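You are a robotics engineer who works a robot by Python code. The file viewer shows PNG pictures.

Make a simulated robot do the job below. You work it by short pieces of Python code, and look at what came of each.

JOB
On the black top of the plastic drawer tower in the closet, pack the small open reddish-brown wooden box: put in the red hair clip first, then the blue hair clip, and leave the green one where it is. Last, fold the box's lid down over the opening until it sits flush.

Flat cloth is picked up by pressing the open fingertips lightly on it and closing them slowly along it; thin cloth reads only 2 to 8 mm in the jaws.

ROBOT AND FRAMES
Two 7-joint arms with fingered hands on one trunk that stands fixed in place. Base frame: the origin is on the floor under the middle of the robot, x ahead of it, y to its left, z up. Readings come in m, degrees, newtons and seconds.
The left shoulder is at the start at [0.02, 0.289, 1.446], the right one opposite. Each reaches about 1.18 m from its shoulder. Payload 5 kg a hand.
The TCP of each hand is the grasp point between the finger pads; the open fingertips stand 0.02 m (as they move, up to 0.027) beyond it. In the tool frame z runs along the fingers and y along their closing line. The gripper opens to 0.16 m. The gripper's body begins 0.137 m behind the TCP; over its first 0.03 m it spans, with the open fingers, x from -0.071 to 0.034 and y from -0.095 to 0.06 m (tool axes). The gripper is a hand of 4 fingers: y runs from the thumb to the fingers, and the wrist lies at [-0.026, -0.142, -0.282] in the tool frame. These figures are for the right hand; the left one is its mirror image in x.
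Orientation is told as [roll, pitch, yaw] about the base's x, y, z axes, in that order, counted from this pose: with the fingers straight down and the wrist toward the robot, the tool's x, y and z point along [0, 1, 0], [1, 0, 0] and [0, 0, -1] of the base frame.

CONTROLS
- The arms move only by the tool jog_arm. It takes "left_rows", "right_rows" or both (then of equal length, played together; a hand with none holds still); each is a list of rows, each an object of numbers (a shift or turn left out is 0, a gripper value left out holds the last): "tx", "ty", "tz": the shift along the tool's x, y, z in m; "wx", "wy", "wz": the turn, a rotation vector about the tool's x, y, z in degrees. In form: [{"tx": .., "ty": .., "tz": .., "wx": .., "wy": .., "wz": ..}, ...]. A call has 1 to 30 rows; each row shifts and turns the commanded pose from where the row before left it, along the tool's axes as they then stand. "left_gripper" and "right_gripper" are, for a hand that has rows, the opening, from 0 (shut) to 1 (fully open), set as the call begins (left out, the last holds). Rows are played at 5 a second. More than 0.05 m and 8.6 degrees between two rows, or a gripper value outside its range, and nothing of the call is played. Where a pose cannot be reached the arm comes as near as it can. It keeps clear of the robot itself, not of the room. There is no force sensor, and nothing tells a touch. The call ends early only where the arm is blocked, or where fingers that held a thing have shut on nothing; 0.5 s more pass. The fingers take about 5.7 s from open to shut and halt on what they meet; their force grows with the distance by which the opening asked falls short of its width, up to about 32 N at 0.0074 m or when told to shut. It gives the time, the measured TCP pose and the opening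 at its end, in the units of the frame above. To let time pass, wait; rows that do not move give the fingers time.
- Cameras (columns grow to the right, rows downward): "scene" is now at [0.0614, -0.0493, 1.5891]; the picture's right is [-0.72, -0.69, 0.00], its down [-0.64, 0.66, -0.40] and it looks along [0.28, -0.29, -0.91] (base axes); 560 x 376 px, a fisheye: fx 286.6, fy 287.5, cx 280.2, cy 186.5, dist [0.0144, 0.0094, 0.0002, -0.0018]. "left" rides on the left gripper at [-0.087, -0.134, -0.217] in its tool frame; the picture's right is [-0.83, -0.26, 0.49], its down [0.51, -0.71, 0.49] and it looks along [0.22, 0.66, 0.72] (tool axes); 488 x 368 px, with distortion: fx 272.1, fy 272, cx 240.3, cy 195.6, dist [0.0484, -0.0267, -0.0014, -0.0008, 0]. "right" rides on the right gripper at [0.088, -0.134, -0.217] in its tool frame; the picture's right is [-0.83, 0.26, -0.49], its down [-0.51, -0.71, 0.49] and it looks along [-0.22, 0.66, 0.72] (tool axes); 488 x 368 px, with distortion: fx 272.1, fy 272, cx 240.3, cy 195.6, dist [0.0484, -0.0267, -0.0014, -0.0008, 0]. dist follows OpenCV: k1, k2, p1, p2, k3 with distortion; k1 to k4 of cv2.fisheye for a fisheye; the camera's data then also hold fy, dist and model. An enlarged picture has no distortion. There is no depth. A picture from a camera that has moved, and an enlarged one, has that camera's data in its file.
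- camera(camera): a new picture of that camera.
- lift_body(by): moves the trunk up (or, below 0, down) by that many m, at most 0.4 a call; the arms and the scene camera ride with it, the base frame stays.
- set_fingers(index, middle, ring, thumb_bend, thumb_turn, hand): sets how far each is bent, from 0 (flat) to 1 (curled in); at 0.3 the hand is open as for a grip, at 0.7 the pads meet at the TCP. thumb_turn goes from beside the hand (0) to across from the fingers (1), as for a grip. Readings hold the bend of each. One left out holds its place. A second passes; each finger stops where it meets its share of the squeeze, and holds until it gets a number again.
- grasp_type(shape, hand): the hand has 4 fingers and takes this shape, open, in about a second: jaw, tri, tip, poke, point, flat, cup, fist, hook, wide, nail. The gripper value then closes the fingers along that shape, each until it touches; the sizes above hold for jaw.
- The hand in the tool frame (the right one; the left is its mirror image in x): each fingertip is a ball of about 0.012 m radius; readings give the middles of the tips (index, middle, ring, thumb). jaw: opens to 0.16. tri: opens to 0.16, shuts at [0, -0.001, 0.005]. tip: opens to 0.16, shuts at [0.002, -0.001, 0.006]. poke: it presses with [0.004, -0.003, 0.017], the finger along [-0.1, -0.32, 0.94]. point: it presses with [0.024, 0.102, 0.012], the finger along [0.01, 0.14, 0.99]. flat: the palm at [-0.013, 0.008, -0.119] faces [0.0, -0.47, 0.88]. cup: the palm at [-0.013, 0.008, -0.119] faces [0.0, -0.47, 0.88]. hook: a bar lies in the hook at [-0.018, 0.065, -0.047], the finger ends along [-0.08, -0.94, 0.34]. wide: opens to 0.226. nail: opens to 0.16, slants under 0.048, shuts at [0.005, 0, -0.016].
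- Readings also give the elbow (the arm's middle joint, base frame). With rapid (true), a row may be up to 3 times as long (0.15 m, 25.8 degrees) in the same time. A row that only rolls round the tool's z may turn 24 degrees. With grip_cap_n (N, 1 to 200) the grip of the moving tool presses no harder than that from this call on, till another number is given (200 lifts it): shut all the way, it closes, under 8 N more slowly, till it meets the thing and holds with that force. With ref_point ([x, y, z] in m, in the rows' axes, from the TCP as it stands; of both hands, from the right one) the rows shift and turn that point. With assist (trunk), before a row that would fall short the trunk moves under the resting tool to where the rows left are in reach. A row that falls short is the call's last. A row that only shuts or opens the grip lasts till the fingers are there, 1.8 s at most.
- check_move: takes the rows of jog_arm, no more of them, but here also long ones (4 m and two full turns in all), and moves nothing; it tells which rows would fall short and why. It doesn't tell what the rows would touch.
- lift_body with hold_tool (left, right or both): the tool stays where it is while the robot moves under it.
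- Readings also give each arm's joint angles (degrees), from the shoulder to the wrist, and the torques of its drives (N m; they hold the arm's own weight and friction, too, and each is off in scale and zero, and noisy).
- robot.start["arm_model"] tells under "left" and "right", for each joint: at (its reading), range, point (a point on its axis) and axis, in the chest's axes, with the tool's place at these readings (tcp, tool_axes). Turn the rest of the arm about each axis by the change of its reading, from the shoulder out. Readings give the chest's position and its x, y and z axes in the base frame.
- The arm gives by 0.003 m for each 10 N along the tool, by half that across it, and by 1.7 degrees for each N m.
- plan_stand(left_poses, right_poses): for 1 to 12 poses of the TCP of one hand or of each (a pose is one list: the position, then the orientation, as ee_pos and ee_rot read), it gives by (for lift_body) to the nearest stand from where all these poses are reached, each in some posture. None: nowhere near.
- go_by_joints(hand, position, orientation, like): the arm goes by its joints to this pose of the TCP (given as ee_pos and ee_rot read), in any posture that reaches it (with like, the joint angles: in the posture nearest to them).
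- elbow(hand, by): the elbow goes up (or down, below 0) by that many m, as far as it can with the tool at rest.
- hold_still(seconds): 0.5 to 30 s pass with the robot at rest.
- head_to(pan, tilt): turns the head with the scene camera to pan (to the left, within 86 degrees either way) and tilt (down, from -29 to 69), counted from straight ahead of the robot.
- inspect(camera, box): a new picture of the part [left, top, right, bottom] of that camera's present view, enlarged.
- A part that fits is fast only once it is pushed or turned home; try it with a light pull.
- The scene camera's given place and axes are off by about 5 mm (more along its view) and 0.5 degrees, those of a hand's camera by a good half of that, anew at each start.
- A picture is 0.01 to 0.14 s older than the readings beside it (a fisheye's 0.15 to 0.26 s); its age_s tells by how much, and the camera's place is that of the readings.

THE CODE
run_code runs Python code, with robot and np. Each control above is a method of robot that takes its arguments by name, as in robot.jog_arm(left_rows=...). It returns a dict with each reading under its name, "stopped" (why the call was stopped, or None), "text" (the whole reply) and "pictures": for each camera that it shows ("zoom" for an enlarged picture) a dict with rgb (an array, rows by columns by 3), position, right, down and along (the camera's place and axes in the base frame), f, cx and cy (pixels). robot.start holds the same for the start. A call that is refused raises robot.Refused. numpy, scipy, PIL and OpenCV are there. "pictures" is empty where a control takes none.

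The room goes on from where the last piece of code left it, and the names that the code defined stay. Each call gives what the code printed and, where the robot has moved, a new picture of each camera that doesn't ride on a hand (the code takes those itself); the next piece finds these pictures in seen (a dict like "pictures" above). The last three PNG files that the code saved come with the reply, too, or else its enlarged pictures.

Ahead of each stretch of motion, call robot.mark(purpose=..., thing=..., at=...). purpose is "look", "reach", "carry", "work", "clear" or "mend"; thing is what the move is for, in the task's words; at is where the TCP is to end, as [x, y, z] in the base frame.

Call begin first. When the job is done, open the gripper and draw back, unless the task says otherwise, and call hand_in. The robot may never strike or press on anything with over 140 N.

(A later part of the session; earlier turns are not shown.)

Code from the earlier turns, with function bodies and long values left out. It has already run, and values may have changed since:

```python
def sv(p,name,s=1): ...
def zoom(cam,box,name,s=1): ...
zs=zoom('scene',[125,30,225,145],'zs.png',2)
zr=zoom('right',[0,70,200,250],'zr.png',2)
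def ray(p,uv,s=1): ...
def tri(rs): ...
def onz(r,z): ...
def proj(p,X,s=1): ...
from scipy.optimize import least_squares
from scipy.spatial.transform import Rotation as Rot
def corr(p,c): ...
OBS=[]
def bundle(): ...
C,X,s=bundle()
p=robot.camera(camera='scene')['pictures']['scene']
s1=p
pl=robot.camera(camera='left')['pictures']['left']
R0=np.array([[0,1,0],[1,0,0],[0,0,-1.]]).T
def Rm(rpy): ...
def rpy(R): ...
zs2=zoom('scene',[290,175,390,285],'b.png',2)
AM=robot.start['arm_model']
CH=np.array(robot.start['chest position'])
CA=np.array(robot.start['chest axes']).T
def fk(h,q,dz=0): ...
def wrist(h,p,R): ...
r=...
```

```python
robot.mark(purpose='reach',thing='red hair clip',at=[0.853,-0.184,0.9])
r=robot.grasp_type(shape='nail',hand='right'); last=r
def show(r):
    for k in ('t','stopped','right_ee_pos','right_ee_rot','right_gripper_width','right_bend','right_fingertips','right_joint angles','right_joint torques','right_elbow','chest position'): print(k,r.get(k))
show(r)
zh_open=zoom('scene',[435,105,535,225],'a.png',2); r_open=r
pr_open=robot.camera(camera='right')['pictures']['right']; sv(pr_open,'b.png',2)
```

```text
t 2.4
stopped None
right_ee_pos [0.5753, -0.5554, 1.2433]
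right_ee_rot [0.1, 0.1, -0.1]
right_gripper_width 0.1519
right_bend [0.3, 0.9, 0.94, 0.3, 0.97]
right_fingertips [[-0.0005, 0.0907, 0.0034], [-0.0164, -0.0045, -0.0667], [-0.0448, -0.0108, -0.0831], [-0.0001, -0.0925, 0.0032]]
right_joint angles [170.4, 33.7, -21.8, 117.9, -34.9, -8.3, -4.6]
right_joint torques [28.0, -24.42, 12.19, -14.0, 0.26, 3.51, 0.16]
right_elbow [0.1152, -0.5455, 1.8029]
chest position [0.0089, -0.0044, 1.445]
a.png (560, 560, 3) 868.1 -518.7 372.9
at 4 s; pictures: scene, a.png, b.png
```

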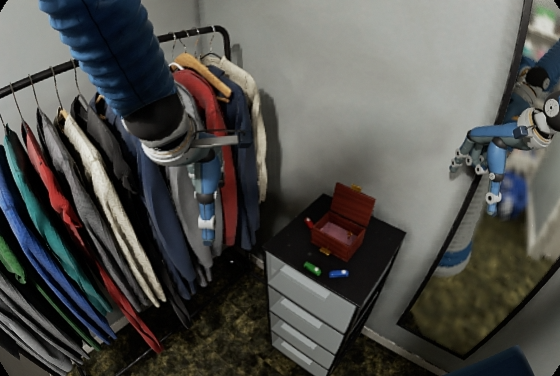

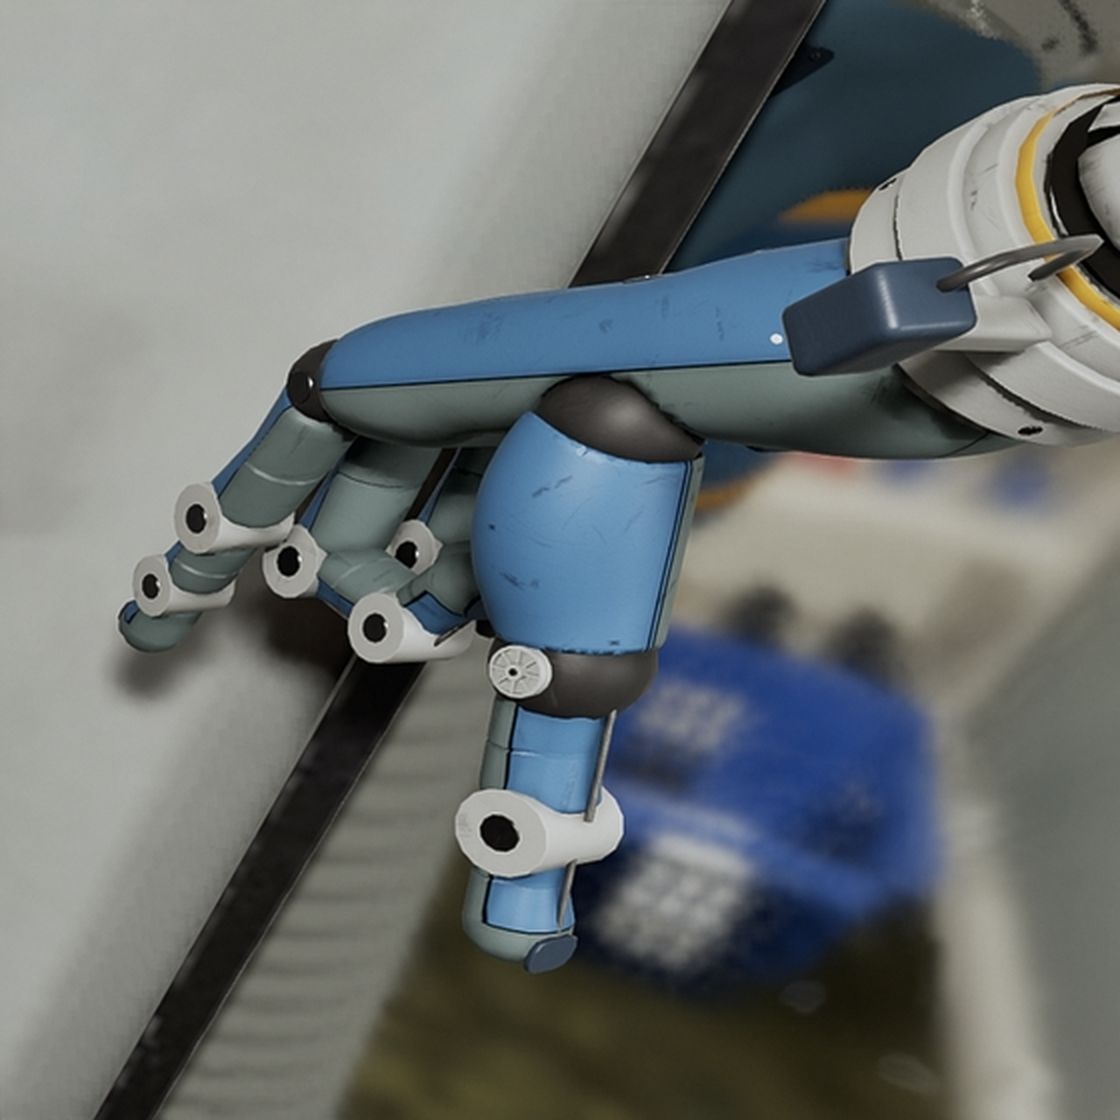

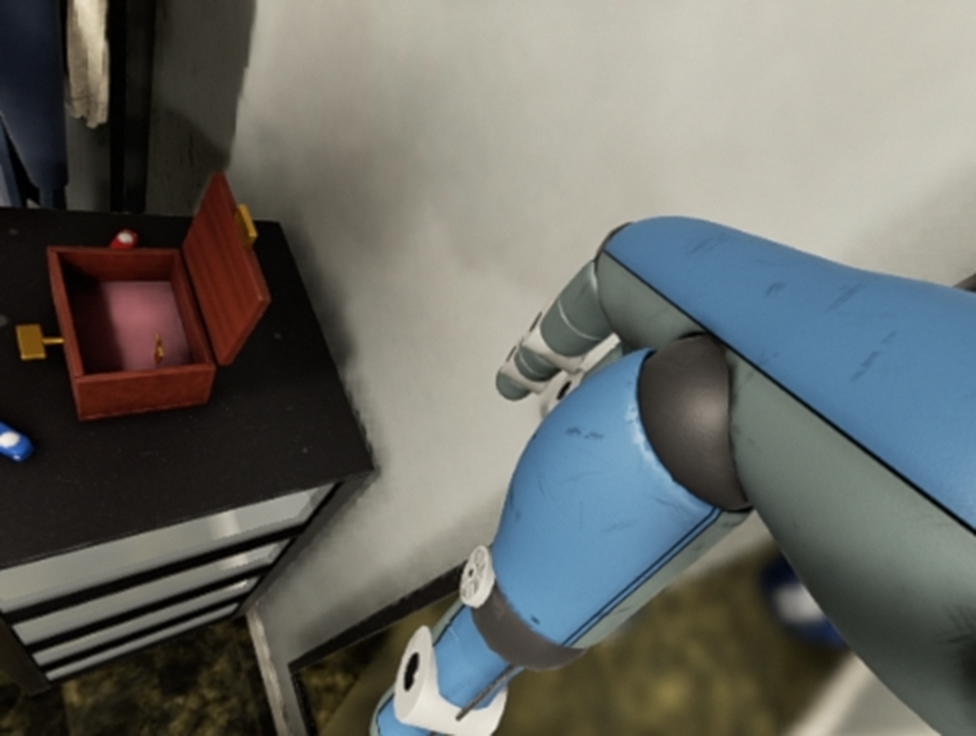

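```python
zr_h=zoom('right',[225,105,365,225],'a.png',2)
zr_t=zoom('right',[160,230,340,368],'b.png',2)
zl_h=zoom('scene',[135,120,265,255],'c.png',2)
```

```text
a.png (372, 488, 3) 848.5 74.9 280.7
b.png (372, 488, 3) 741.5 217.7 -92.7
c.png (560, 560, 3) 1073.2 610.6 275.5
at 8 s; pictures: a.png, b.png, c.png
```

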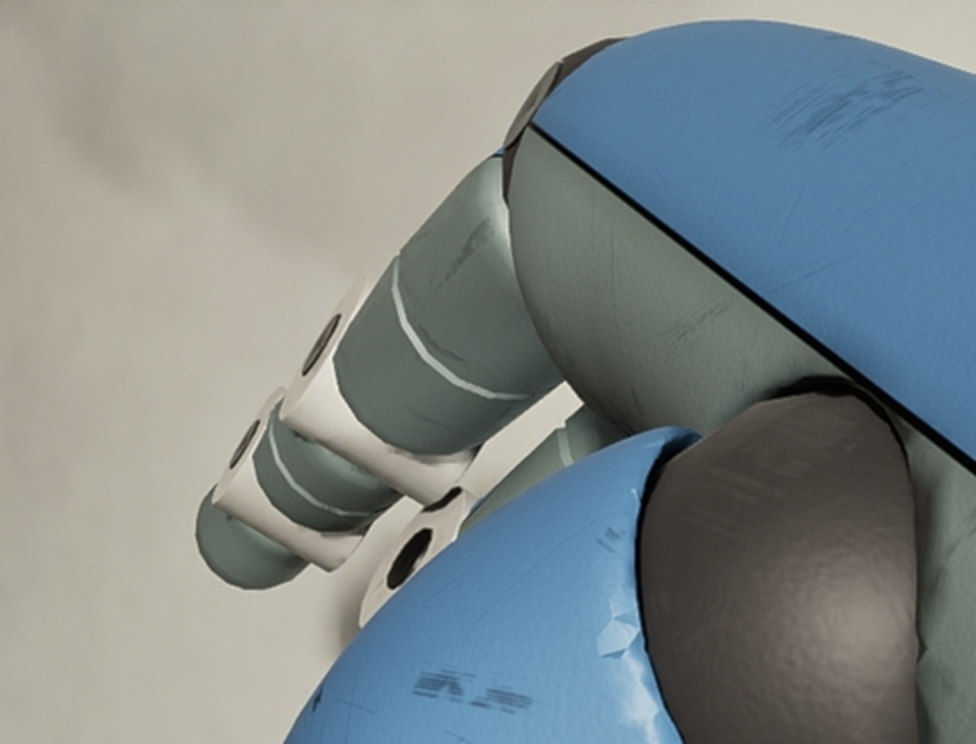

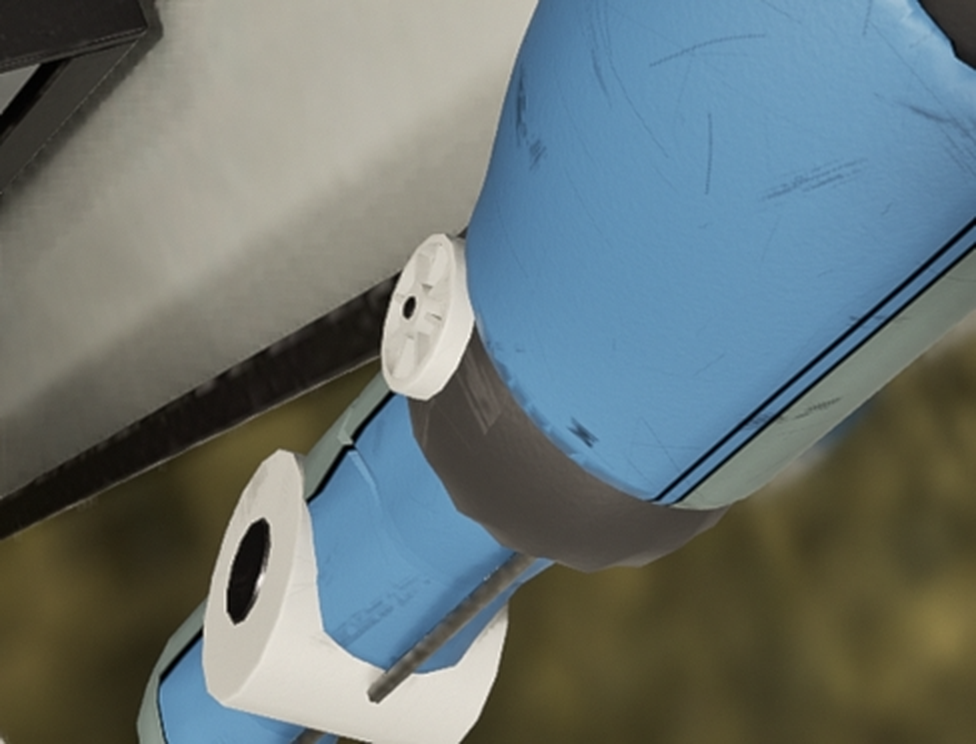

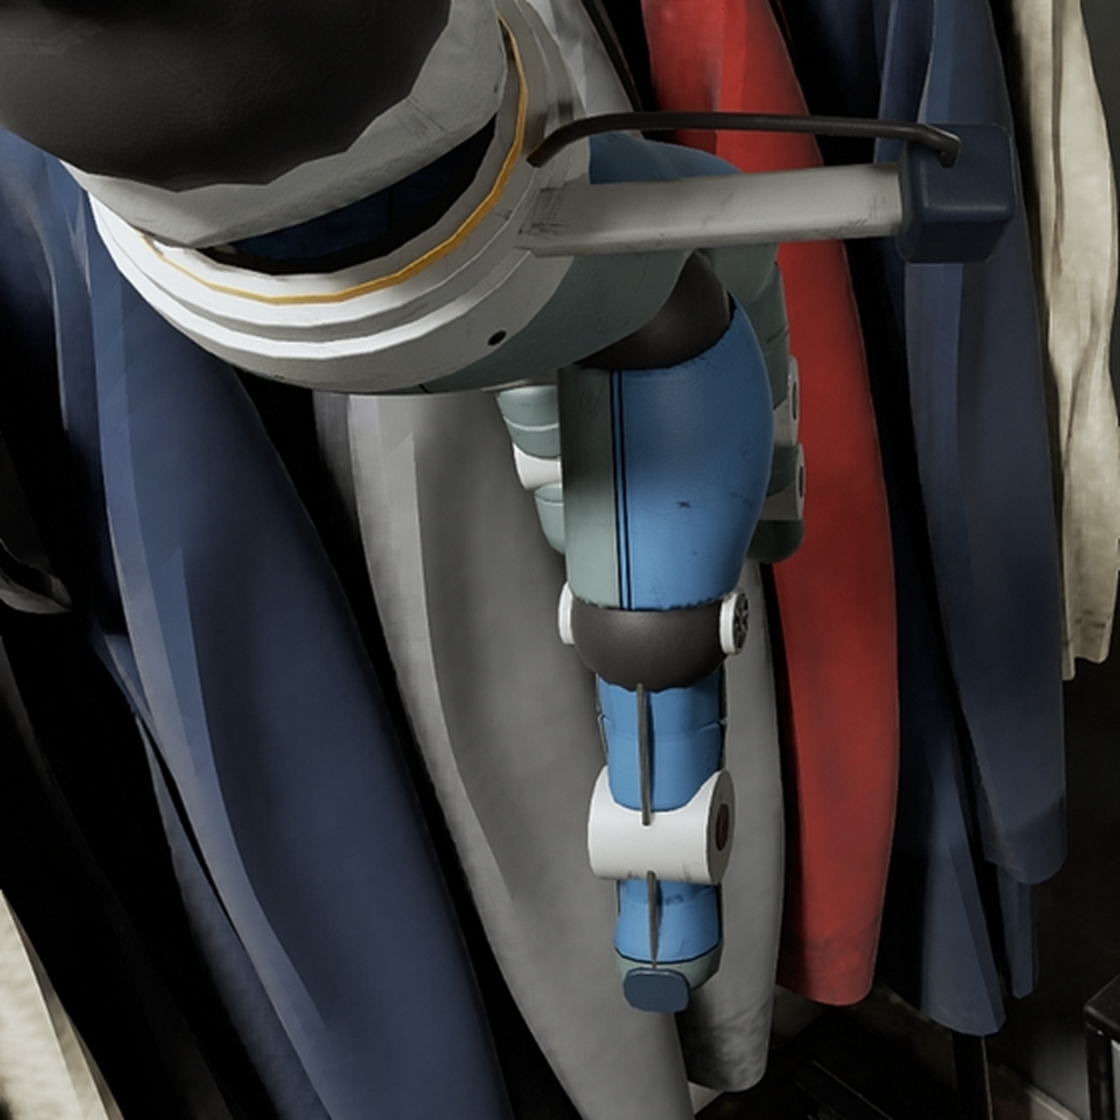

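```python
def pose(r,h='right'): return np.array(r[h+'_ee_pos']),Rm(r[h+'_ee_rot'])
p0,Rr=pose(r_open)
T=lambda x: Rr.T@(x-p0)
qs=corr(zh_open,C['scene'])
for n,a,pp,b in [('iMCP',(304,385),zr_h,(530,105)),('iPIP',(197,517),zr_h,(322,345)),('iDIP',(150,587),zr_h,(244,445)),('mDIP',(374,627),zr_h,(409,558)),('mPIP',(289,562),zr_h,(440,510)),('tMCP',(513,672),zr_t,(409,306)),('tIP',(499,832),zr_t,(247,571))]:
    x,e=tri([ray(qs,a,2),ray(pp,b,2)]); print(n,T(x),e)
def onx(r,x):
    o=T(r[0]); d=Rr.T@r[1]; return o+d*(x-o[0])/d[0]
print('rPIP',onx(ray(qs,(407,552),2),-0.036))
print('tCMC',onx(ray(qs,(610,440),2),0.0))
for t in r_open['right_fingertips']: print(proj(qs,p0+Rr@t,2),proj(zr_h,p0+Rr@t,2))
print(T(zr_h['position']))
```

```text
iMCP [ 0.0357  0.0471 -0.1236] [0.0019, 0.0019]
iPIP [ 0.0262  0.0735 -0.0571] [0.0021, 0.0021]
iDIP [ 0.0199  0.0863 -0.0184] [0.0019, 0.0019]
mDIP [ 0.0063  0.018  -0.0592] [0.0138, 0.0138]
mPIP [-0.0051  0.0614 -0.0471] [0.0019, 0.0019]
tMCP [ 0.0337 -0.0688 -0.0835] [0.0013, 0.0013]
tIP [ 0.0233 -0.0845 -0.0327] [0.0012, 0.0012]
rPIP [-0.036   0.0458 -0.0568]
tCMC [ 0.     -0.0274 -0.1401]
[171.0496 629.0191] [279.6466 537.6752]
[478.0046 602.9798] [524.8442 849.0561]
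[597.4606 567.0201] [791.3026 952.2046]
[532.9359 931.0531] [ -41.3412 1599.6156]
[ 0.0882 -0.1322 -0.2166]
at 8 s; pictures: none, as the robot has not moved
```

```python
from scipy.spatial.transform import Slerp
def ori(yaw,roll=0,pitch=0): return Rm([roll,pitch,yaw])
for ps in [[0.855,-0.183,0.907,4,0,-60],[0.855,-0.183,0.907,7,0,-60],[0.855,-0.183,0.907,10,0,-60],[0.855,-0.183,0.907,7,0,-65]]:
    w=wrist('left',ps[:3],Rm(ps[3:]))
    r=robot.plan_stand(left_poses=[ps,[ps[0],ps[1],1.01]+ps[3:]]); print(ps,r['by'],w,np.linalg.norm(w-[0.021,0.2894,1.246]))
```

```text
[0.855, -0.183, 0.907, 4, 0, -60] None [ 0.7894 -0.0569  1.1901] 0.8447000710005571
[0.855, -0.183, 0.907, 7, 0, -60] None [ 0.7766 -0.0643  1.1901] 0.8361494334810426
[0.855, -0.183, 0.907, 10, 0, -60] None [ 0.7638 -0.0717  1.1892] 0.8278420069017123
[0.855, -0.183, 0.907, 7, 0, -65] None [ 0.7872 -0.0579  1.1901] 0.843130323363638
at 12 s; pictures: scene
```

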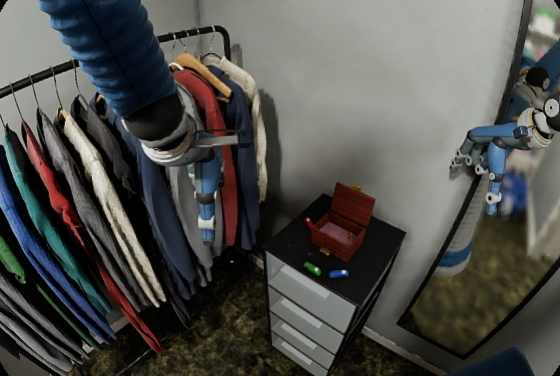

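```python
def row_between(p,R,p2,R2):
    t=R.T@(np.array(p2)-p); w=Rot.from_matrix(R.T@R2).as_rotvec(degrees=True)
    return dict(tx=float(t[0]),ty=float(t[1]),tz=float(t[2]),wx=float(w[0]),wy=float(w[1]),wz=float(w[2]))
pL,RL=pose(last,'left')
for ps in [[0.855,-0.183,0.907,7,0,-60],[0.855,-0.183,0.907,10,0,-60],[0.855,-0.183,0.907,14,0,-60],[0.855,-0.183,0.907,18,0,-60],[0.855,-0.183,0.907,25,0,-60],[0.855,-0.183,0.907,7,-8,-60],[0.855,-0.183,0.907,7,-5,-50]]:
    w=wrist('left',ps[:3],Rm(ps[3:]))
    r=robot.plan_stand(left_poses=[ps]); print(ps,r['by'],w,round(np.linalg.norm(w-[0.021,0.2894,1.246]),3))
    r=robot.check_move(left_rows=[row_between(pL,RL,np.array(ps[:3])+[0,0,0.2],Rm(ps[3:]))]); print('   ',r['text'])
```

```text
[0.855, -0.183, 0.907, 7, 0, -60] None [ 0.7766 -0.0643  1.1901] 0.836
    every row is in reach
left fingertips at the last pose, as now bent (base frame): [[0.89, -0.265, 1.104], [0.916, -0.251, 1.107], [0.941, -0.238, 1.116], [0.807, -0.1, 1.107]]
[0.855, -0.183, 0.907, 10, 0, -60] None [ 0.7638 -0.0717  1.1892] 0.828
    every row is in reach
left fingertips at the last pose, as now bent (base frame): [[0.89, -0.265, 1.103], [0.916, -0.251, 1.108], [0.941, -0.238, 1.119], [0.807, -0.1, 1.107]]
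[0.855, -0.183, 0.907, 14, 0, -60] -0.2 [ 0.7468 -0.0815  1.1869] 0.817
    every row is in reach
left fingertips at the last pose, as now bent (base frame): [[0.891, -0.265, 1.103], [0.916, -0.251, 1.109], [0.94, -0.239, 1.122], [0.807, -0.1, 1.107]]
[0.855, -0.183, 0.907, 18, 0, -60] -0.2 [ 0.7299 -0.0912  1.1832] 0.807
    every row is in reach
left fingertips at the last pose, as now bent (base frame): [[0.891, -0.265, 1.102], [0.917, -0.251, 1.11], [0.939, -0.239, 1.125], [0.808, -0.1, 1.107]]
[0.855, -0.183, 0.907, 25, 0, -60] -0.2 [ 0.7012 -0.1078  1.1736] 0.791
    every row is in reach
left fingertips at the last pose, as now bent (base frame): [[0.892, -0.264, 1.101], [0.916, -0.251, 1.113], [0.937, -0.24, 1.13], [0.808, -0.1, 1.107]]
[0.855, -0.183, 0.907, 7, -8, -60] -0.2 [ 0.7576 -0.0314  1.1675] 0.807
    every row is in reach
left fingertips at the last pose, as now bent (base frame): [[0.89, -0.265, 1.117], [0.916, -0.251, 1.119], [0.94, -0.236, 1.129], [0.808, -0.102, 1.094]]
[0.855, -0.183, 0.907, 7, -5, -50] -0.2 [ 0.7417 -0.0612  1.1766] 0.804
    every row is in reach
left fingertips at the last pose, as now bent (base frame): [[0.904, -0.258, 1.112], [0.927, -0.239, 1.115], [0.949, -0.221, 1.124], [0.794, -0.11, 1.099]]
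at 19 s; pictures: scene
```

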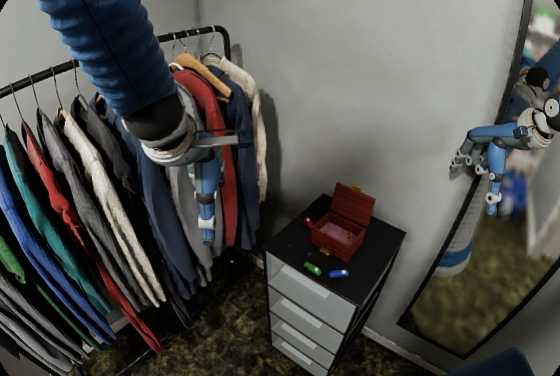

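```python
BC=np.array([0.7541,-0.2642,0]); U=np.array([-0.7095,-0.7047,0]); V=np.array([0.7047,-0.7095,0]); Z=np.array([0,0,1.])
def tob(x): x=np.array(x); return np.stack([(x-BC)@U,(x-BC)@V,x[...,2]],-1)
def frb(u,v,z): return BC+u*U+v*V+z*Z
x,e=tri([ray(s1,(322,603),2),ray(pl,(455,712),2)]); print(tob(x),e)
x,e=tri([ray(s1,(415,565),2),ray(pl,(557,560),2)]); print(tob(x),e)
print(tob([0.8771, 0.1254, 0.7982]),tob([ 0.974 , -0.0154,  0.9295]),tob(pL+RL@[0.08,0.067,0]),tob(pL+RL@[0.06,0.11,0]))
for uv in [(322,700),(375,650),(322,603),(385,590),(225,680)]:
    o,d=ray(s1,uv,2); print(uv,tob(onz((o,d),0.8)),tob(onz((o,d),1.0)))
```

```text
[-0.3412 -0.5404  0.8066] [0.0094, 0.0094]
[-0.3644 -0.3272  0.6737] [0.0005, 0.0005]
[-0.3618 -0.1897  0.7982] [-0.3313 -0.0216  0.9295] [-0.2441 -0.3809  1.2247] [-0.2606 -0.3364  1.2246]
(322, 700) [-0.188  -0.6422  0.8   ] [-0.0749 -0.6399  1.    ]
(375, 650) [-0.1985 -0.5238  0.8   ] [-0.0829 -0.55    1.    ]
(322, 603) [-0.3352 -0.5367  0.8   ] [-0.1867 -0.5598  1.    ]
(385, 590) [-0.2771 -0.4388  0.8   ] [-0.1426 -0.4855  1.    ]
(225, 680) [-0.3269 -0.7532  0.8   ] [-0.1803 -0.7241  1.    ]
at 19 s; pictures: none, as the robot has not moved
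```

```python
robot.mark(purpose='reach',thing='red hair clip',at=[0.854,-0.183,0.907])
r=robot.grasp_type(shape='tip',hand='left')
r=robot.lift_body(by=-0.2,hold_tool='right'); last=r
def show(r,h='left'):
    for k in ['t','stopped']+[h+'_'+k for k in ('ee_pos','ee_rot','gripper_width','bend','fingertips','joint angles','joint torques','elbow')]+['chest position']: print(k,r.get(k))
print(r['text'])
def path_rows(p,R,wps,vmax=0.035,wmax=6.0,ease=True,nmin=1,smooth=True):
    """wps: list of (pos,R). returns rows along a rounded path"""
    from scipy.interpolate import PchipInterpolator
    Ps=np.array([p]+[w[0] for w in wps],float); Rs=Rot.from_matrix(np.array([R]+[w[1] for w in wps]))
    seg=[max(np.linalg.norm(Ps[i+1]-Ps[i])/vmax,np.degrees((Rs[i].inv()*Rs[i+1]).magnitude())/wmax,1e-6) for i in range(len(wps))]
    s=np.concatenate([[0],np.cumsum(seg)])
    n=max(int(np.ceil(s[-1]))+(2 if ease else 0),nmin)
    w=np.ones(n)
    if ease and n>=4: w[0]=w[-1]=0.35; w[1]=w[-2]=0.75
    t=np.minimum(np.cumsum(w)/w.sum()*s[-1],s[-1])
    f=PchipInterpolator(s,Ps) if smooth else (lambda a: np.array([np.interp(a,s,Ps[:,k]) for k in range(3)]))
    sl=Slerp(s,Rs); rows=[]; poses=[]; cp,cR=np.array(p,float),R
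    for a in t:
        q,Q=f(a),sl(a).as_matrix(); rows.append(row_between(cp,cR,q,Q)); cp,cR=q,Q; poses.append((q,Q))
    return rows,poses
pL,RL=pose(last,'left')
Rg=Rm([6,-2,-60]); pre=np.array([0.848,-0.174,0.995])
rows,poses=path_rows(pL,RL,[(pre,Rg)],vmax=0.025)
print(len(rows),robot.check_move(left_rows=rows)['text'])
```

```text
t: 25.3
left_ee_pos: [0.5917, 0.0985, 1.0249]
left_ee_rot: [0.1, 0.1, 0.0]
left_gripper_width: 0.1508
left_shape: tip
left_bend: [0.31, 0.93, 0.95, 0.3, 0.97]
left_fingertips: [[0.0001, 0.0919, 0.0034], [0.0158, -0.0058, -0.0729], [0.0449, -0.0107, -0.0871], [0.0003, -0.0927, 0.0033]]
left_joint angles: [161.1, -16.2, 14.7, 125.4, 49.3, 4.6, -27.8]
left_joint torques: [28.75, 15.02, -4.42, -16.09, 0.07, 2.72, -0.08]
left_elbow: [0.1894, 0.1543, 1.6391]
right_ee_pos: [0.576, -0.5535, 1.2429]
right_ee_rot: [0.1, 0.1, 0.0]
right_gripper_width: 0.1519
right_shape: nail
right_bend: [0.3, 0.93, 0.95, 0.3, 0.97]
right_fingertips: [[-0.0005, 0.0907, 0.0034], [-0.0156, -0.0049, -0.0737], [-0.0453, -0.011, -0.0873], [-0.0001, -0.0925, 0.0032]]
right_joint angles: [170.7, 4.1, -36.5, 106.0, 38.6, -38.9, -61.2]
right_joint torques: [28.14, -16.58, 0.1, -19.25, 2.08, 1.23, 0.27]
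right_elbow: [0.1191, -0.3409, 1.6802]
trunk travel left (down, up): [-0.247, 0.443]
chest position: [0.0061, -0.0035, 1.2437]
chest axes: [[1.0, 0.0, -0.0055], [0.0, 1.0, 0.0025], [0.0055, -0.0025, 1.0]]
head pan, tilt: [-5.0, 36.0]
18 every row is in reach
left fingertips at the last pose, as now bent (base frame): [[0.891, -0.252, 0.997], [0.849, -0.161, 1.072], [0.87, -0.142, 1.088], [0.8, -0.092, 0.991]]
at 26 s; pictures: scene
```

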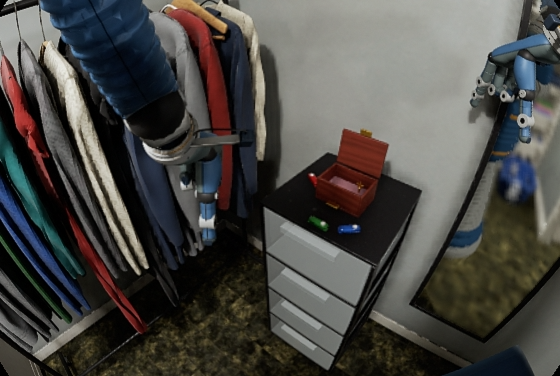

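```python
zs3=zoom('scene',[285,120,405,245],'s3.png',2)
zl3=zoom('left',[330,0,488,150],'l3.png',2)
rows,poses=path_rows(pL,RL,[(pre,Rg)],vmax=0.019)
r=robot.jog_arm(left_rows=rows,left_gripper=0.23); last=r; show(r)
for c in ('left','right'):
    p=robot.camera(camera=c)['pictures'][c]; sv(p,c+'.png',2)
zs4=zoom('scene',[240,60,400,240],'a.png',2)
```

```text
s3.png (560, 560, 3) 1190.3 -11.1 298.2
l3.png (372, 488, 3) 688.1 -148.8 484.6
t 34.9
stopped None
left_ee_pos [0.8467, -0.1723, 0.9959]
left_ee_rot [6.2, -2.0, -60.0]
left_gripper_width 0.0373
left_bend [0.6, 0.93, 0.95, 0.61, 1.0]
left_fingertips [[-0.0022, 0.0301, 0.0063], [0.0153, -0.0053, -0.0737], [0.0449, -0.0107, -0.0871], [0.0002, -0.0312, 0.0053]]
left_joint angles [117.7, -18.1, 18.5, 50.0, 19.6, -32.9, -53.6]
left_joint torques [52.38, 14.29, 5.01, -21.92, 1.74, 2.08, 0.0]
left_elbow [0.4083, 0.1435, 1.4126]
chest position [0.0097, -0.0045, 1.2449]
a.png (560, 560, 3) 802.0 150.1 400.0
at 38 s; pictures: scene, left.png, right.png, a.png
```

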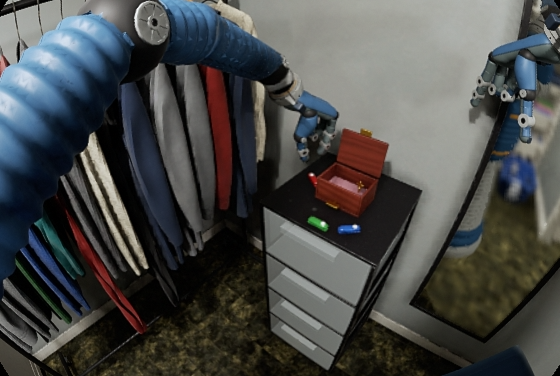

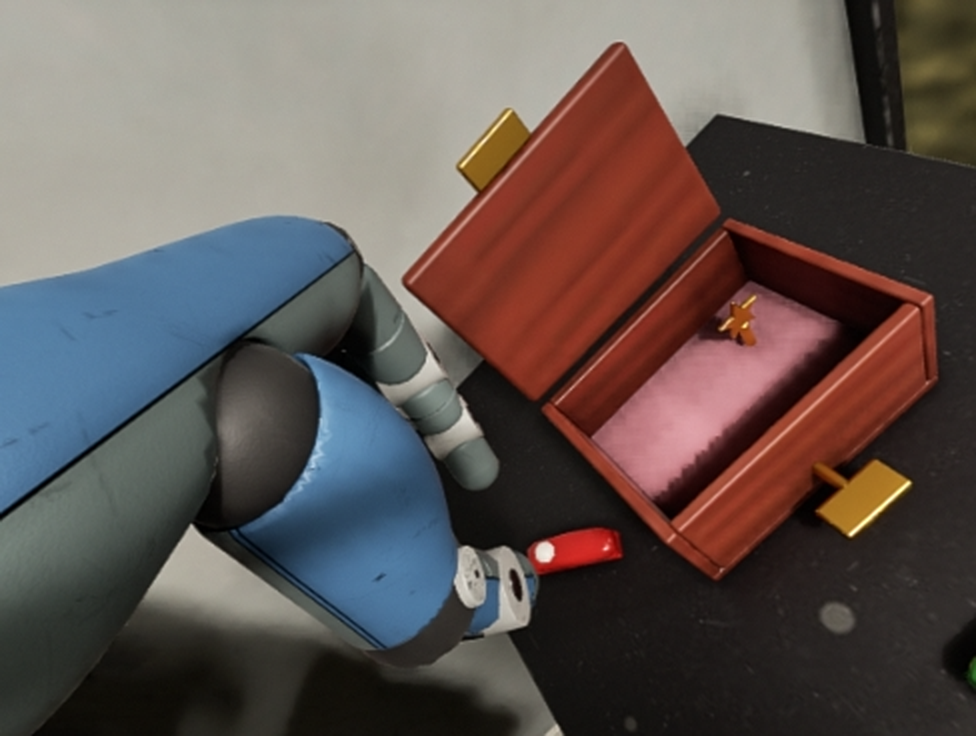

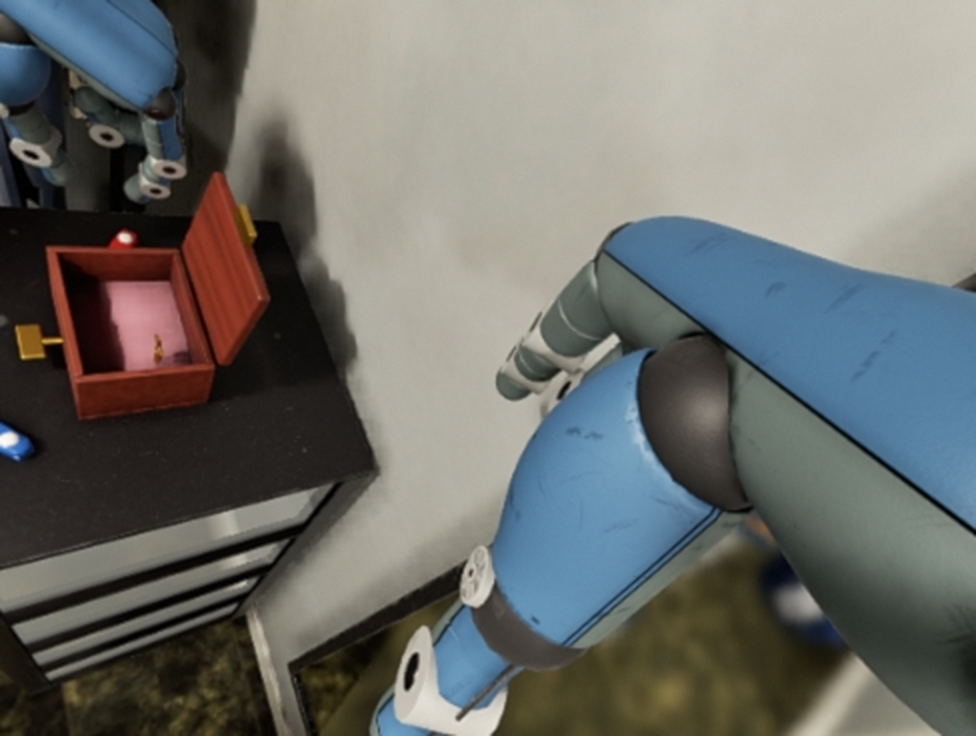

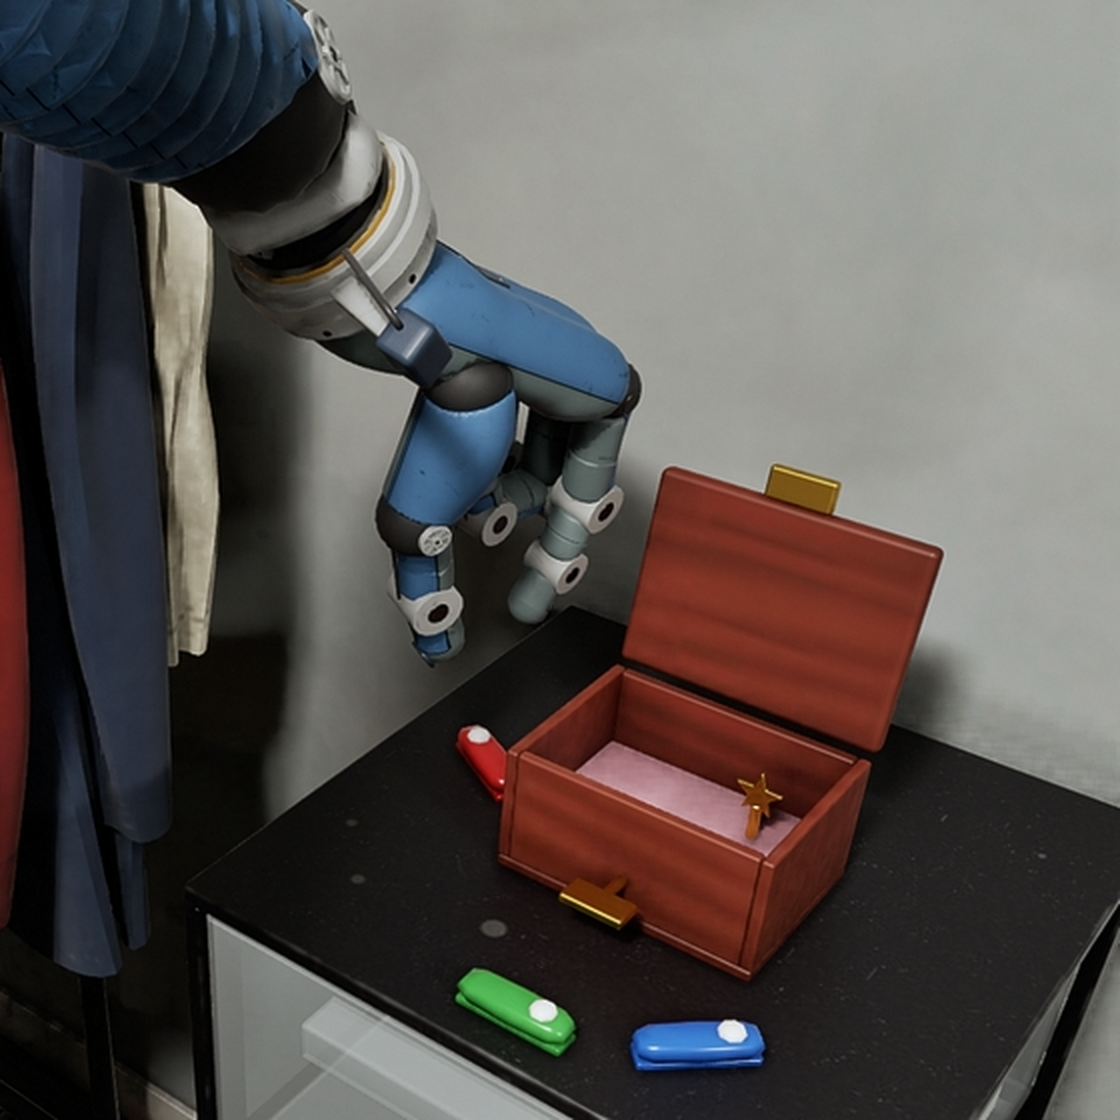

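```python
r4=last
zr4=zoom('right',[0,20,150,135],'r4.png',2)
zl4=zoom('left',[190,150,440,368],'l4.png',2)
zl4b=zoom('left',[190,10,488,300],'l4b.png',2)
```

```text
r4.png (372, 488, 3) 895.7 775.6 566.2
l4.png (372, 488, 3) 470.0 117.5 78.3
l4b.png (372, 488, 3) 354.6 159.7 237.1
at 41 s; pictures: r4.png, l4.png, l4b.png
```

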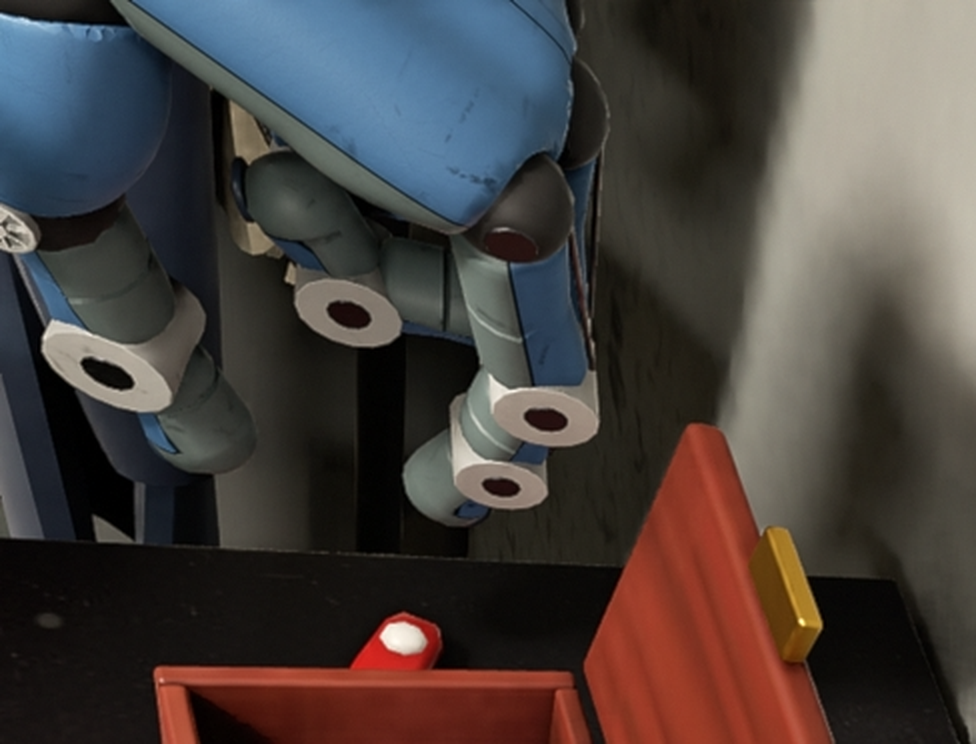

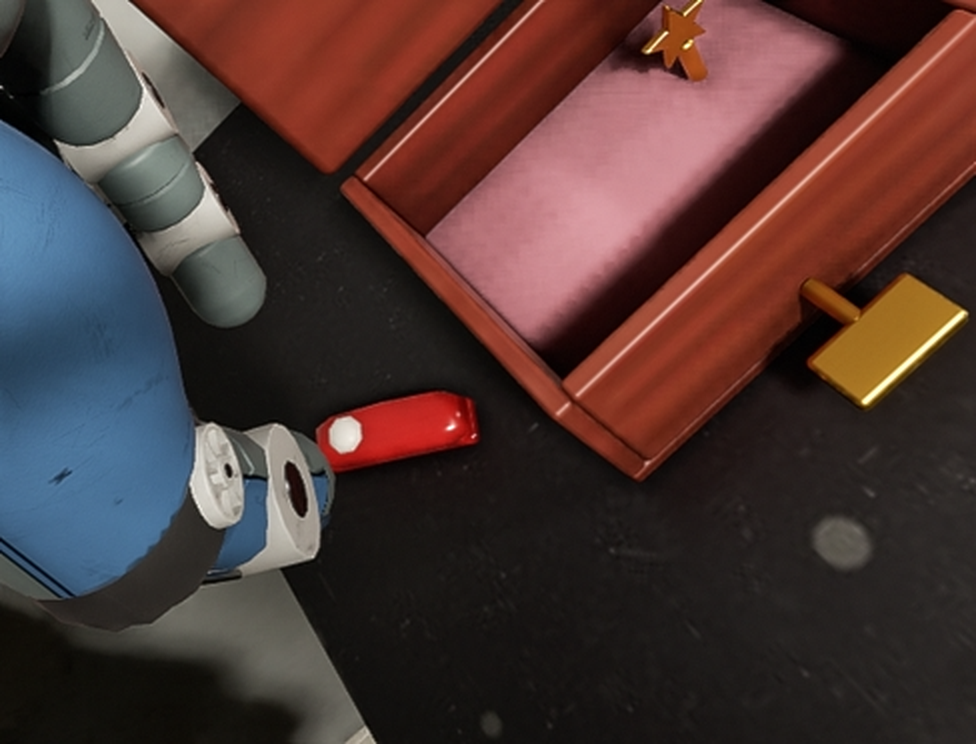

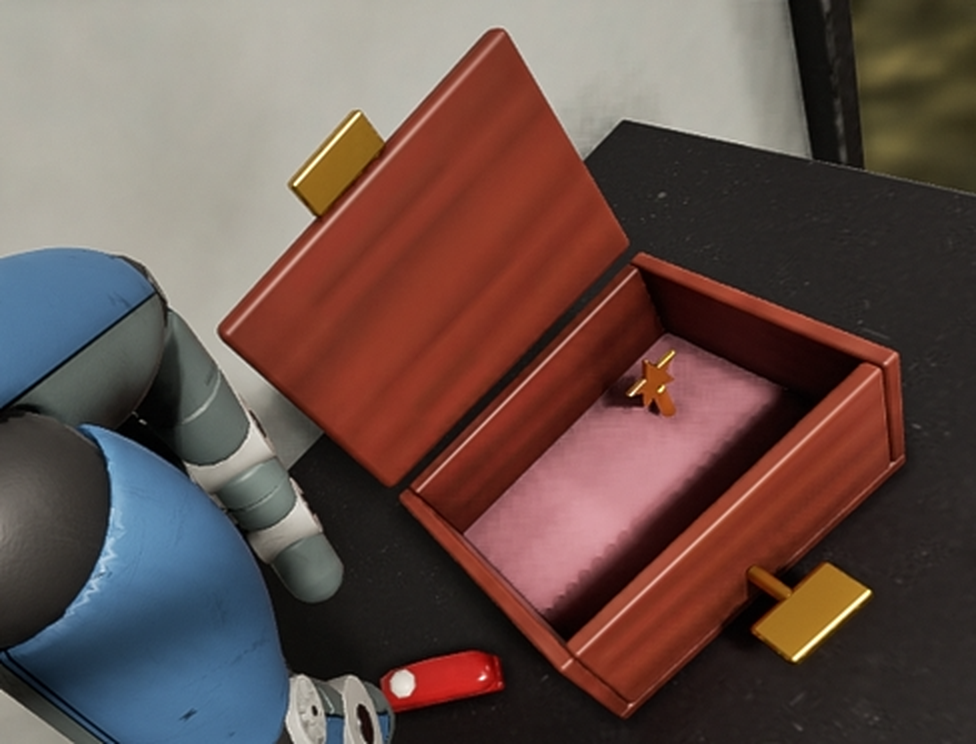

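View /workdir/runs/start0/l3.png

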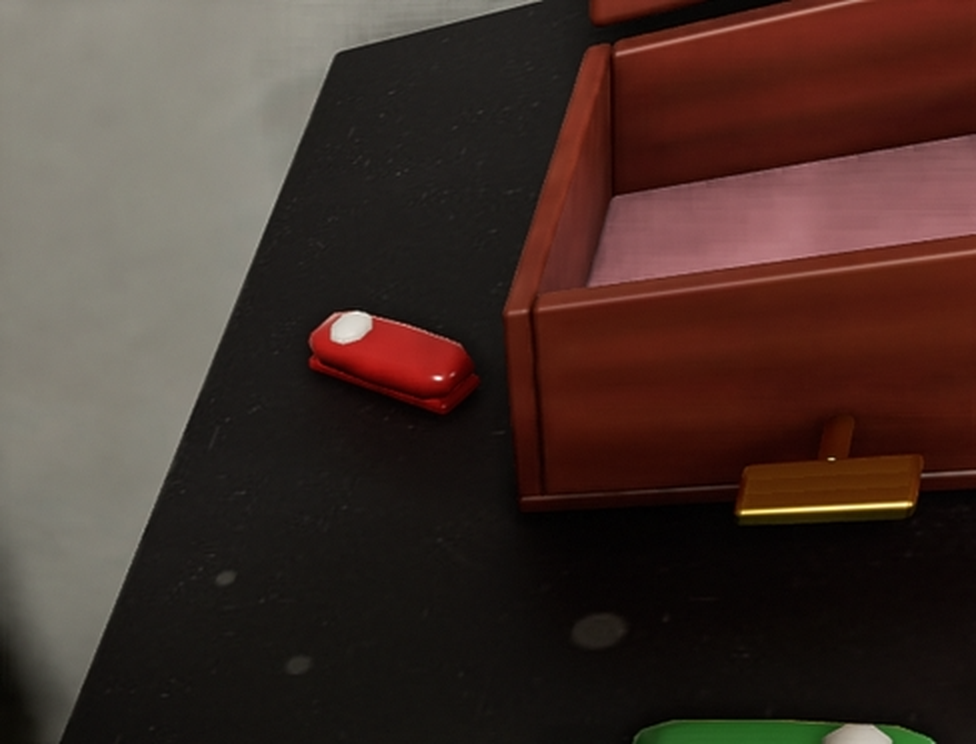

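```python
def add(cam,p,d):
    for k,uv in d.items(): OBS.append((k,cam,p,uv,2,1.2 if ('spot' in k or 'pearl' in k or k.startswith('h_')) else 2.5))
add('left',zl3,{'redpearl':(351,327),'spot1':(226,578),'spot2':(299,665),'spotbig':(599,631),'topBL':(338,53)})
add('left',zl4,{'redpearl':(345,435),'spotbig':(842,543),'spot2':(490,723),'itip':(226,286),'h_tIP':(296,488),'h_tMCP':(229,471),'h_iPIP':(152,89),'h_iDIP':(213,190)})
add('left',zl4b,{'lidTL':(222,331),'lidTR':(497,32),'rimBL':(403,497),'rimBR':(640,256),'rimFR':(896,356),'rimFL':(566,668),'botFL':(626,716),'star':(655,378),'starbase':(668,410),'keyFL':(793,656),'keyFR':(867,592),'floorBL':(465,534),'floorBR':(667,333)})
add('right',zr4,{'redpearl':(405,638),'spot1':(48,621),'itip':(446,481),'ttip':(210,430),'mtip':(290,193),'h_tIP':(107,372),'h_tMCP':(6,231),'h_iPIP':(546,419),'h_iDIP':(500,487),'h_iMCP':(511,244),'h_mDIP':(348,314)})
add('right',zr,{'floorBL':(411,293)}); add('scene',zs,{'floorBL':(483,582)}); add('left',zl3,{'floorBL':(612,196)})
add('scene',zs4,{'redpearl':(478,735),'spot1':(351,822),'spot2':(358,879),'spotbig':(493,928),'greenpearl':(544,1011),'bluepearl':(732,1031),'itip':(529,604),'ttip':(443,638),'h_tIP':(439,612),'h_tMCP':(435,541),'h_iPIP':(606,510),'h_iDIP':(572,574),'h_mDIP':(500,524),'topFL':(187,887),'star':(759,795),'starbase':(752,833),'floorBL':(611,741),'rimFR':(767,868),'rimBR':(867,761),'botFR':(749,980)})
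add('scene',zs2,{'redpearl':(212,423),'spot1':(24,568),'spot2':(32,668),'spotbig':(230,754),'greenpearl':(299,908),'bluepearl':(572,943),'topBL':(358,174),'floorBL':(410,443)})
def bundle():
    names=sorted({o[0] for o in OBS if sum(q[0]==o[0] for q in OBS)>1}); cams=['scene','left','right']
    key=lambda o:(o[1],)+tuple(np.round(o[2]['position'],4))
    views=sorted({key(o) for o in OBS}); nv=len(views)
    x0=np.concatenate([np.zeros(18+6*nv)]+[tri([ray(o[2],o[3],o[4]) for o in OBS if o[0]==n])[0] for n in names])
    def un(x): return {c:x[6*i:6*i+6] for i,c in enumerate(cams)},{v:x[18+6*i:24+6*i] for i,v in enumerate(views)},{n:x[18+6*nv+3*i:21+6*nv+3*i] for i,n in enumerate(names)}
    keys=[key(o) for o in OBS]
    def res(x):
        C,Wv,X=un(x)
        r=[C['scene']/np.array([.003,.003,.006,.005,.005,.005]),C['left']/np.array([.0018,.0018,.003,.003,.003,.003]),C['right']/np.array([.0018,.0018,.003,.003,.003,.003])]
        for v in views: r.append(Wv[v]/np.array([.0008]*3+[.0015]*3))
        cache={}
        for (n,c,p,uv,s,sg),k in zip(OBS,keys):
            if n not in X: continue
            if id(p) not in cache: cache[id(p)]=corr(p,C[c]+Wv[k])
            r.append((proj(cache[id(p)],X[n],s)-uv)/sg)
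        for grp,sg in ((['spotbig','spot1','spot2','topBL','topFL'],.0007),(['redpearl','greenpearl','bluepearl'],.0007),(['rimFL','rimFR','rimBL','rimBR'],.001)):
            zz=np.array([X[g][2] for g in grp]); r.append((zz-zz.mean())/sg)
        return np.concatenate(r)
    s=least_squares(res,x0,x_scale=0.003,loss='soft_l1',max_nfev=40)
    return un(s.x)+(s,)
C,Wv,X,s=bundle(); print(s.cost,len(s.fun)); print(C)
for v in Wv: print(v[0],Wv[v])
p4,R4=pose(r4,'left')
for k in X: print(k,X[k],tob(X[k]), R4.T@(X[k]-p4) if (k.startswith('h_') or 'tip' in k) else '')
```

```text
232.6620006073971 338
{'scene': array([-0.0042,  0.0034, -0.0003, -0.003 ,  0.0022,  0.0018]), 'left': array([-0.0027, -0.002 ,  0.0048, -0.0016,  0.0004,  0.0007]), 'right': array([ 0.0007,  0.0004, -0.0033,  0.0006,  0.0015, -0.0036])}
left [ 0.     -0.0002  0.0003  0.001  -0.0003  0.0004]
left [ 0.      0.0002  0.0003 -0.0007 -0.0002  0.0003]
left [-0.0004 -0.0002 -0.0004 -0.0006  0.0006 -0.0004]
right [ 0.0002  0.0002 -0.     -0.0003  0.      0.    ]
right [-0.     -0.0001 -0.0001  0.0005  0.0003 -0.0007]
scene [-0.     -0.0001  0.0005  0.0002  0.0001  0.    ]
scene [ 0.      0.0003 -0.0002 -0.0007  0.0003  0.0002]
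scene [-0.0002 -0.0001 -0.0002  0.0002 -0.0002 -0.    ]
bluepearl [ 0.6214 -0.254   0.8971] [ 0.0869 -0.1008  0.8971] 
botBR [ 0.7474 -0.3569  0.88  ] [0.0701 0.0611 0.88  ] 
botFL [ 0.7727 -0.1738  0.8833] [-0.0769 -0.051   0.8833] 
botFR [ 0.6678 -0.2791  0.883 ] [ 0.0717 -0.0502  0.883 ] 
floorBL [ 0.8412 -0.2509  0.9094] [-0.0712  0.0519  0.9094] 
greenpearl [ 0.6426 -0.1696  0.8971] [ 0.0124 -0.1457  0.8971] 
h_iDIP [ 0.853  -0.2212  1.0124] [-0.1004  0.0392  1.0124] [-0.0173  0.046  -0.0169]
h_iPIP [ 0.8509 -0.2338  1.0496] [-0.0901  0.0467  1.0496] [-0.0213  0.0572 -0.0544]
h_mDIP [ 0.8478 -0.1776  1.046 ] [-0.1275  0.0046  1.046 ] [ 0.0037  0.0069 -0.0498]
h_tIP [ 0.807  -0.1398  1.0191] [-0.1252 -0.051   1.0191] [-0.0154 -0.0472 -0.0266]
h_tMCP [ 0.7888 -0.1336  1.0674] [-0.1166 -0.0683  1.0674] [-0.0227 -0.06   -0.0765]
itip [ 0.8604 -0.1998  0.9927] [-0.1208  0.0293  0.9927] [-0.0023  0.0306  0.004 ]
keyFL [ 0.71   -0.1916  0.9099] [-0.0199 -0.0826  0.9099] 
keyFR [ 0.6861 -0.2159  0.9085] [ 0.0142 -0.0822  0.9085] 
lidBL [ 0.8529 -0.2537  0.9595] [-0.0775  0.0622  0.9595] 
lidBR [ 0.7509 -0.3603  0.9572] [0.07   0.066  0.9572] 
lidTL [ 0.8669 -0.2694  1.0652] [-0.0763  0.0832  1.0652] 
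lidTR [ 0.7656 -0.3751  1.063 ] [0.07   0.0868 1.063 ] 
redpearl [ 0.8726 -0.1804  0.8968] [-0.1431  0.024   0.8968] 
rimBL [ 0.8507 -0.2507  0.9544] [-0.078   0.0585  0.9544] 
rimBR [ 0.7462 -0.3546  0.9546] [0.0693 0.0586 0.9546] 
rimFL [ 0.7729 -0.1748  0.9547] [-0.0764 -0.0502  0.9547] 
rimFR [ 0.6692 -0.278   0.9545] [ 0.07   -0.0501  0.9545] 
spot1 [ 0.818  -0.0992  0.8797] [-0.1616 -0.072   0.8797] 
spot2 [ 0.7689 -0.097   0.879 ] [-0.1283 -0.1082  0.879 ] 
spotbig [ 0.7213 -0.1615  0.8802] [-0.0491 -0.0959  0.8802] 
star [ 0.745  -0.2996  0.9389] [0.0314 0.0187 0.9389] 
starbase [ 0.7457 -0.3004  0.9118] [0.0315 0.0198 0.9118] 
tabTL [ 0.8309 -0.3119  1.0816] [-0.0209  0.0879  1.0816] 
tabTR [ 0.8068 -0.3365  1.0801] [0.0136 0.0884 1.0801] 
topBL [ 1.0462 -0.2773  0.8795] [-0.1981  0.2151  0.8795] 
topFL [ 0.7705 -0.0049  0.8796] [-0.1944 -0.1724  0.8796] 
ttip [ 0.8318 -0.1477  0.9898] [-0.1372 -0.0279  0.9898] [-0.0011 -0.029   0.005 ]
at 41 s; pictures: none, as the robot has not moved
```

```python
def cam_of(c,p):
    k=(c,)+tuple(np.round(p['position'],4)); return corr(p,C[c]+Wv.get(k,0))
for i,(n,c,p,uv,s_,sg) in enumerate(OBS):
    if n in X:
        e=proj(cam_of(c,p),X[n],s_)-uv
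        if np.linalg.norm(e)>2.5: print(i,n,c,round(p['f']),uv,e)
```

```text
27 rimBR scene 1065 (792, 480) [-4.7176  0.281 ]
28 rimBR right 568 (501, 464) [-0.7059  3.6583]
29 rimFR scene 1065 (760, 688) [-3.2714  1.2474]
38 lidTL left 448 (738, 99) [2.2047 2.9866]
40 lidTR scene 1065 (711, 177) [-1.3701  3.0529]
48 tabTL left 448 (877, 42) [0.9923 3.5438]
50 tabTR scene 1065 (535, 130) [-0.1949  2.9344]
54 star left 448 (955, 358) [-0.5881 -3.4245]
55 star right 568 (388, 425) [-2.1741  1.8127]
60 keyFL left 448 (800, 534) [ 0.1078 -3.2622]
63 keyFR left 448 (881, 538) [-3.4291  1.1212]
64 keyFR right 568 (113, 451) [2.6239 0.7847]
72 spot2 left 470 (490, 723) [172.1028  48.2323]
75 h_tMCP left 470 (229, 471) [-2.5693 -0.3157]
77 h_iDIP left 470 (213, 190) [7.2737 1.5567]
80 rimBL left 355 (403, 497) [-3.0359  0.2371]
87 keyFL left 355 (793, 656) [0.5302 3.772 ]
88 keyFR left 355 (867, 592) [ 2.5597 -0.7108]
111 itip scene 802 (529, 604) [-0.1834 -3.9675]
114 h_tMCP scene 802 (435, 541) [0.5022 2.7497]
120 starbase scene 802 (752, 833) [-1.0028  2.5376]
122 rimFR scene 802 (767, 868) [ 3.7822 -1.6434]
at 41 s; pictures: none, as the robot has not moved
```

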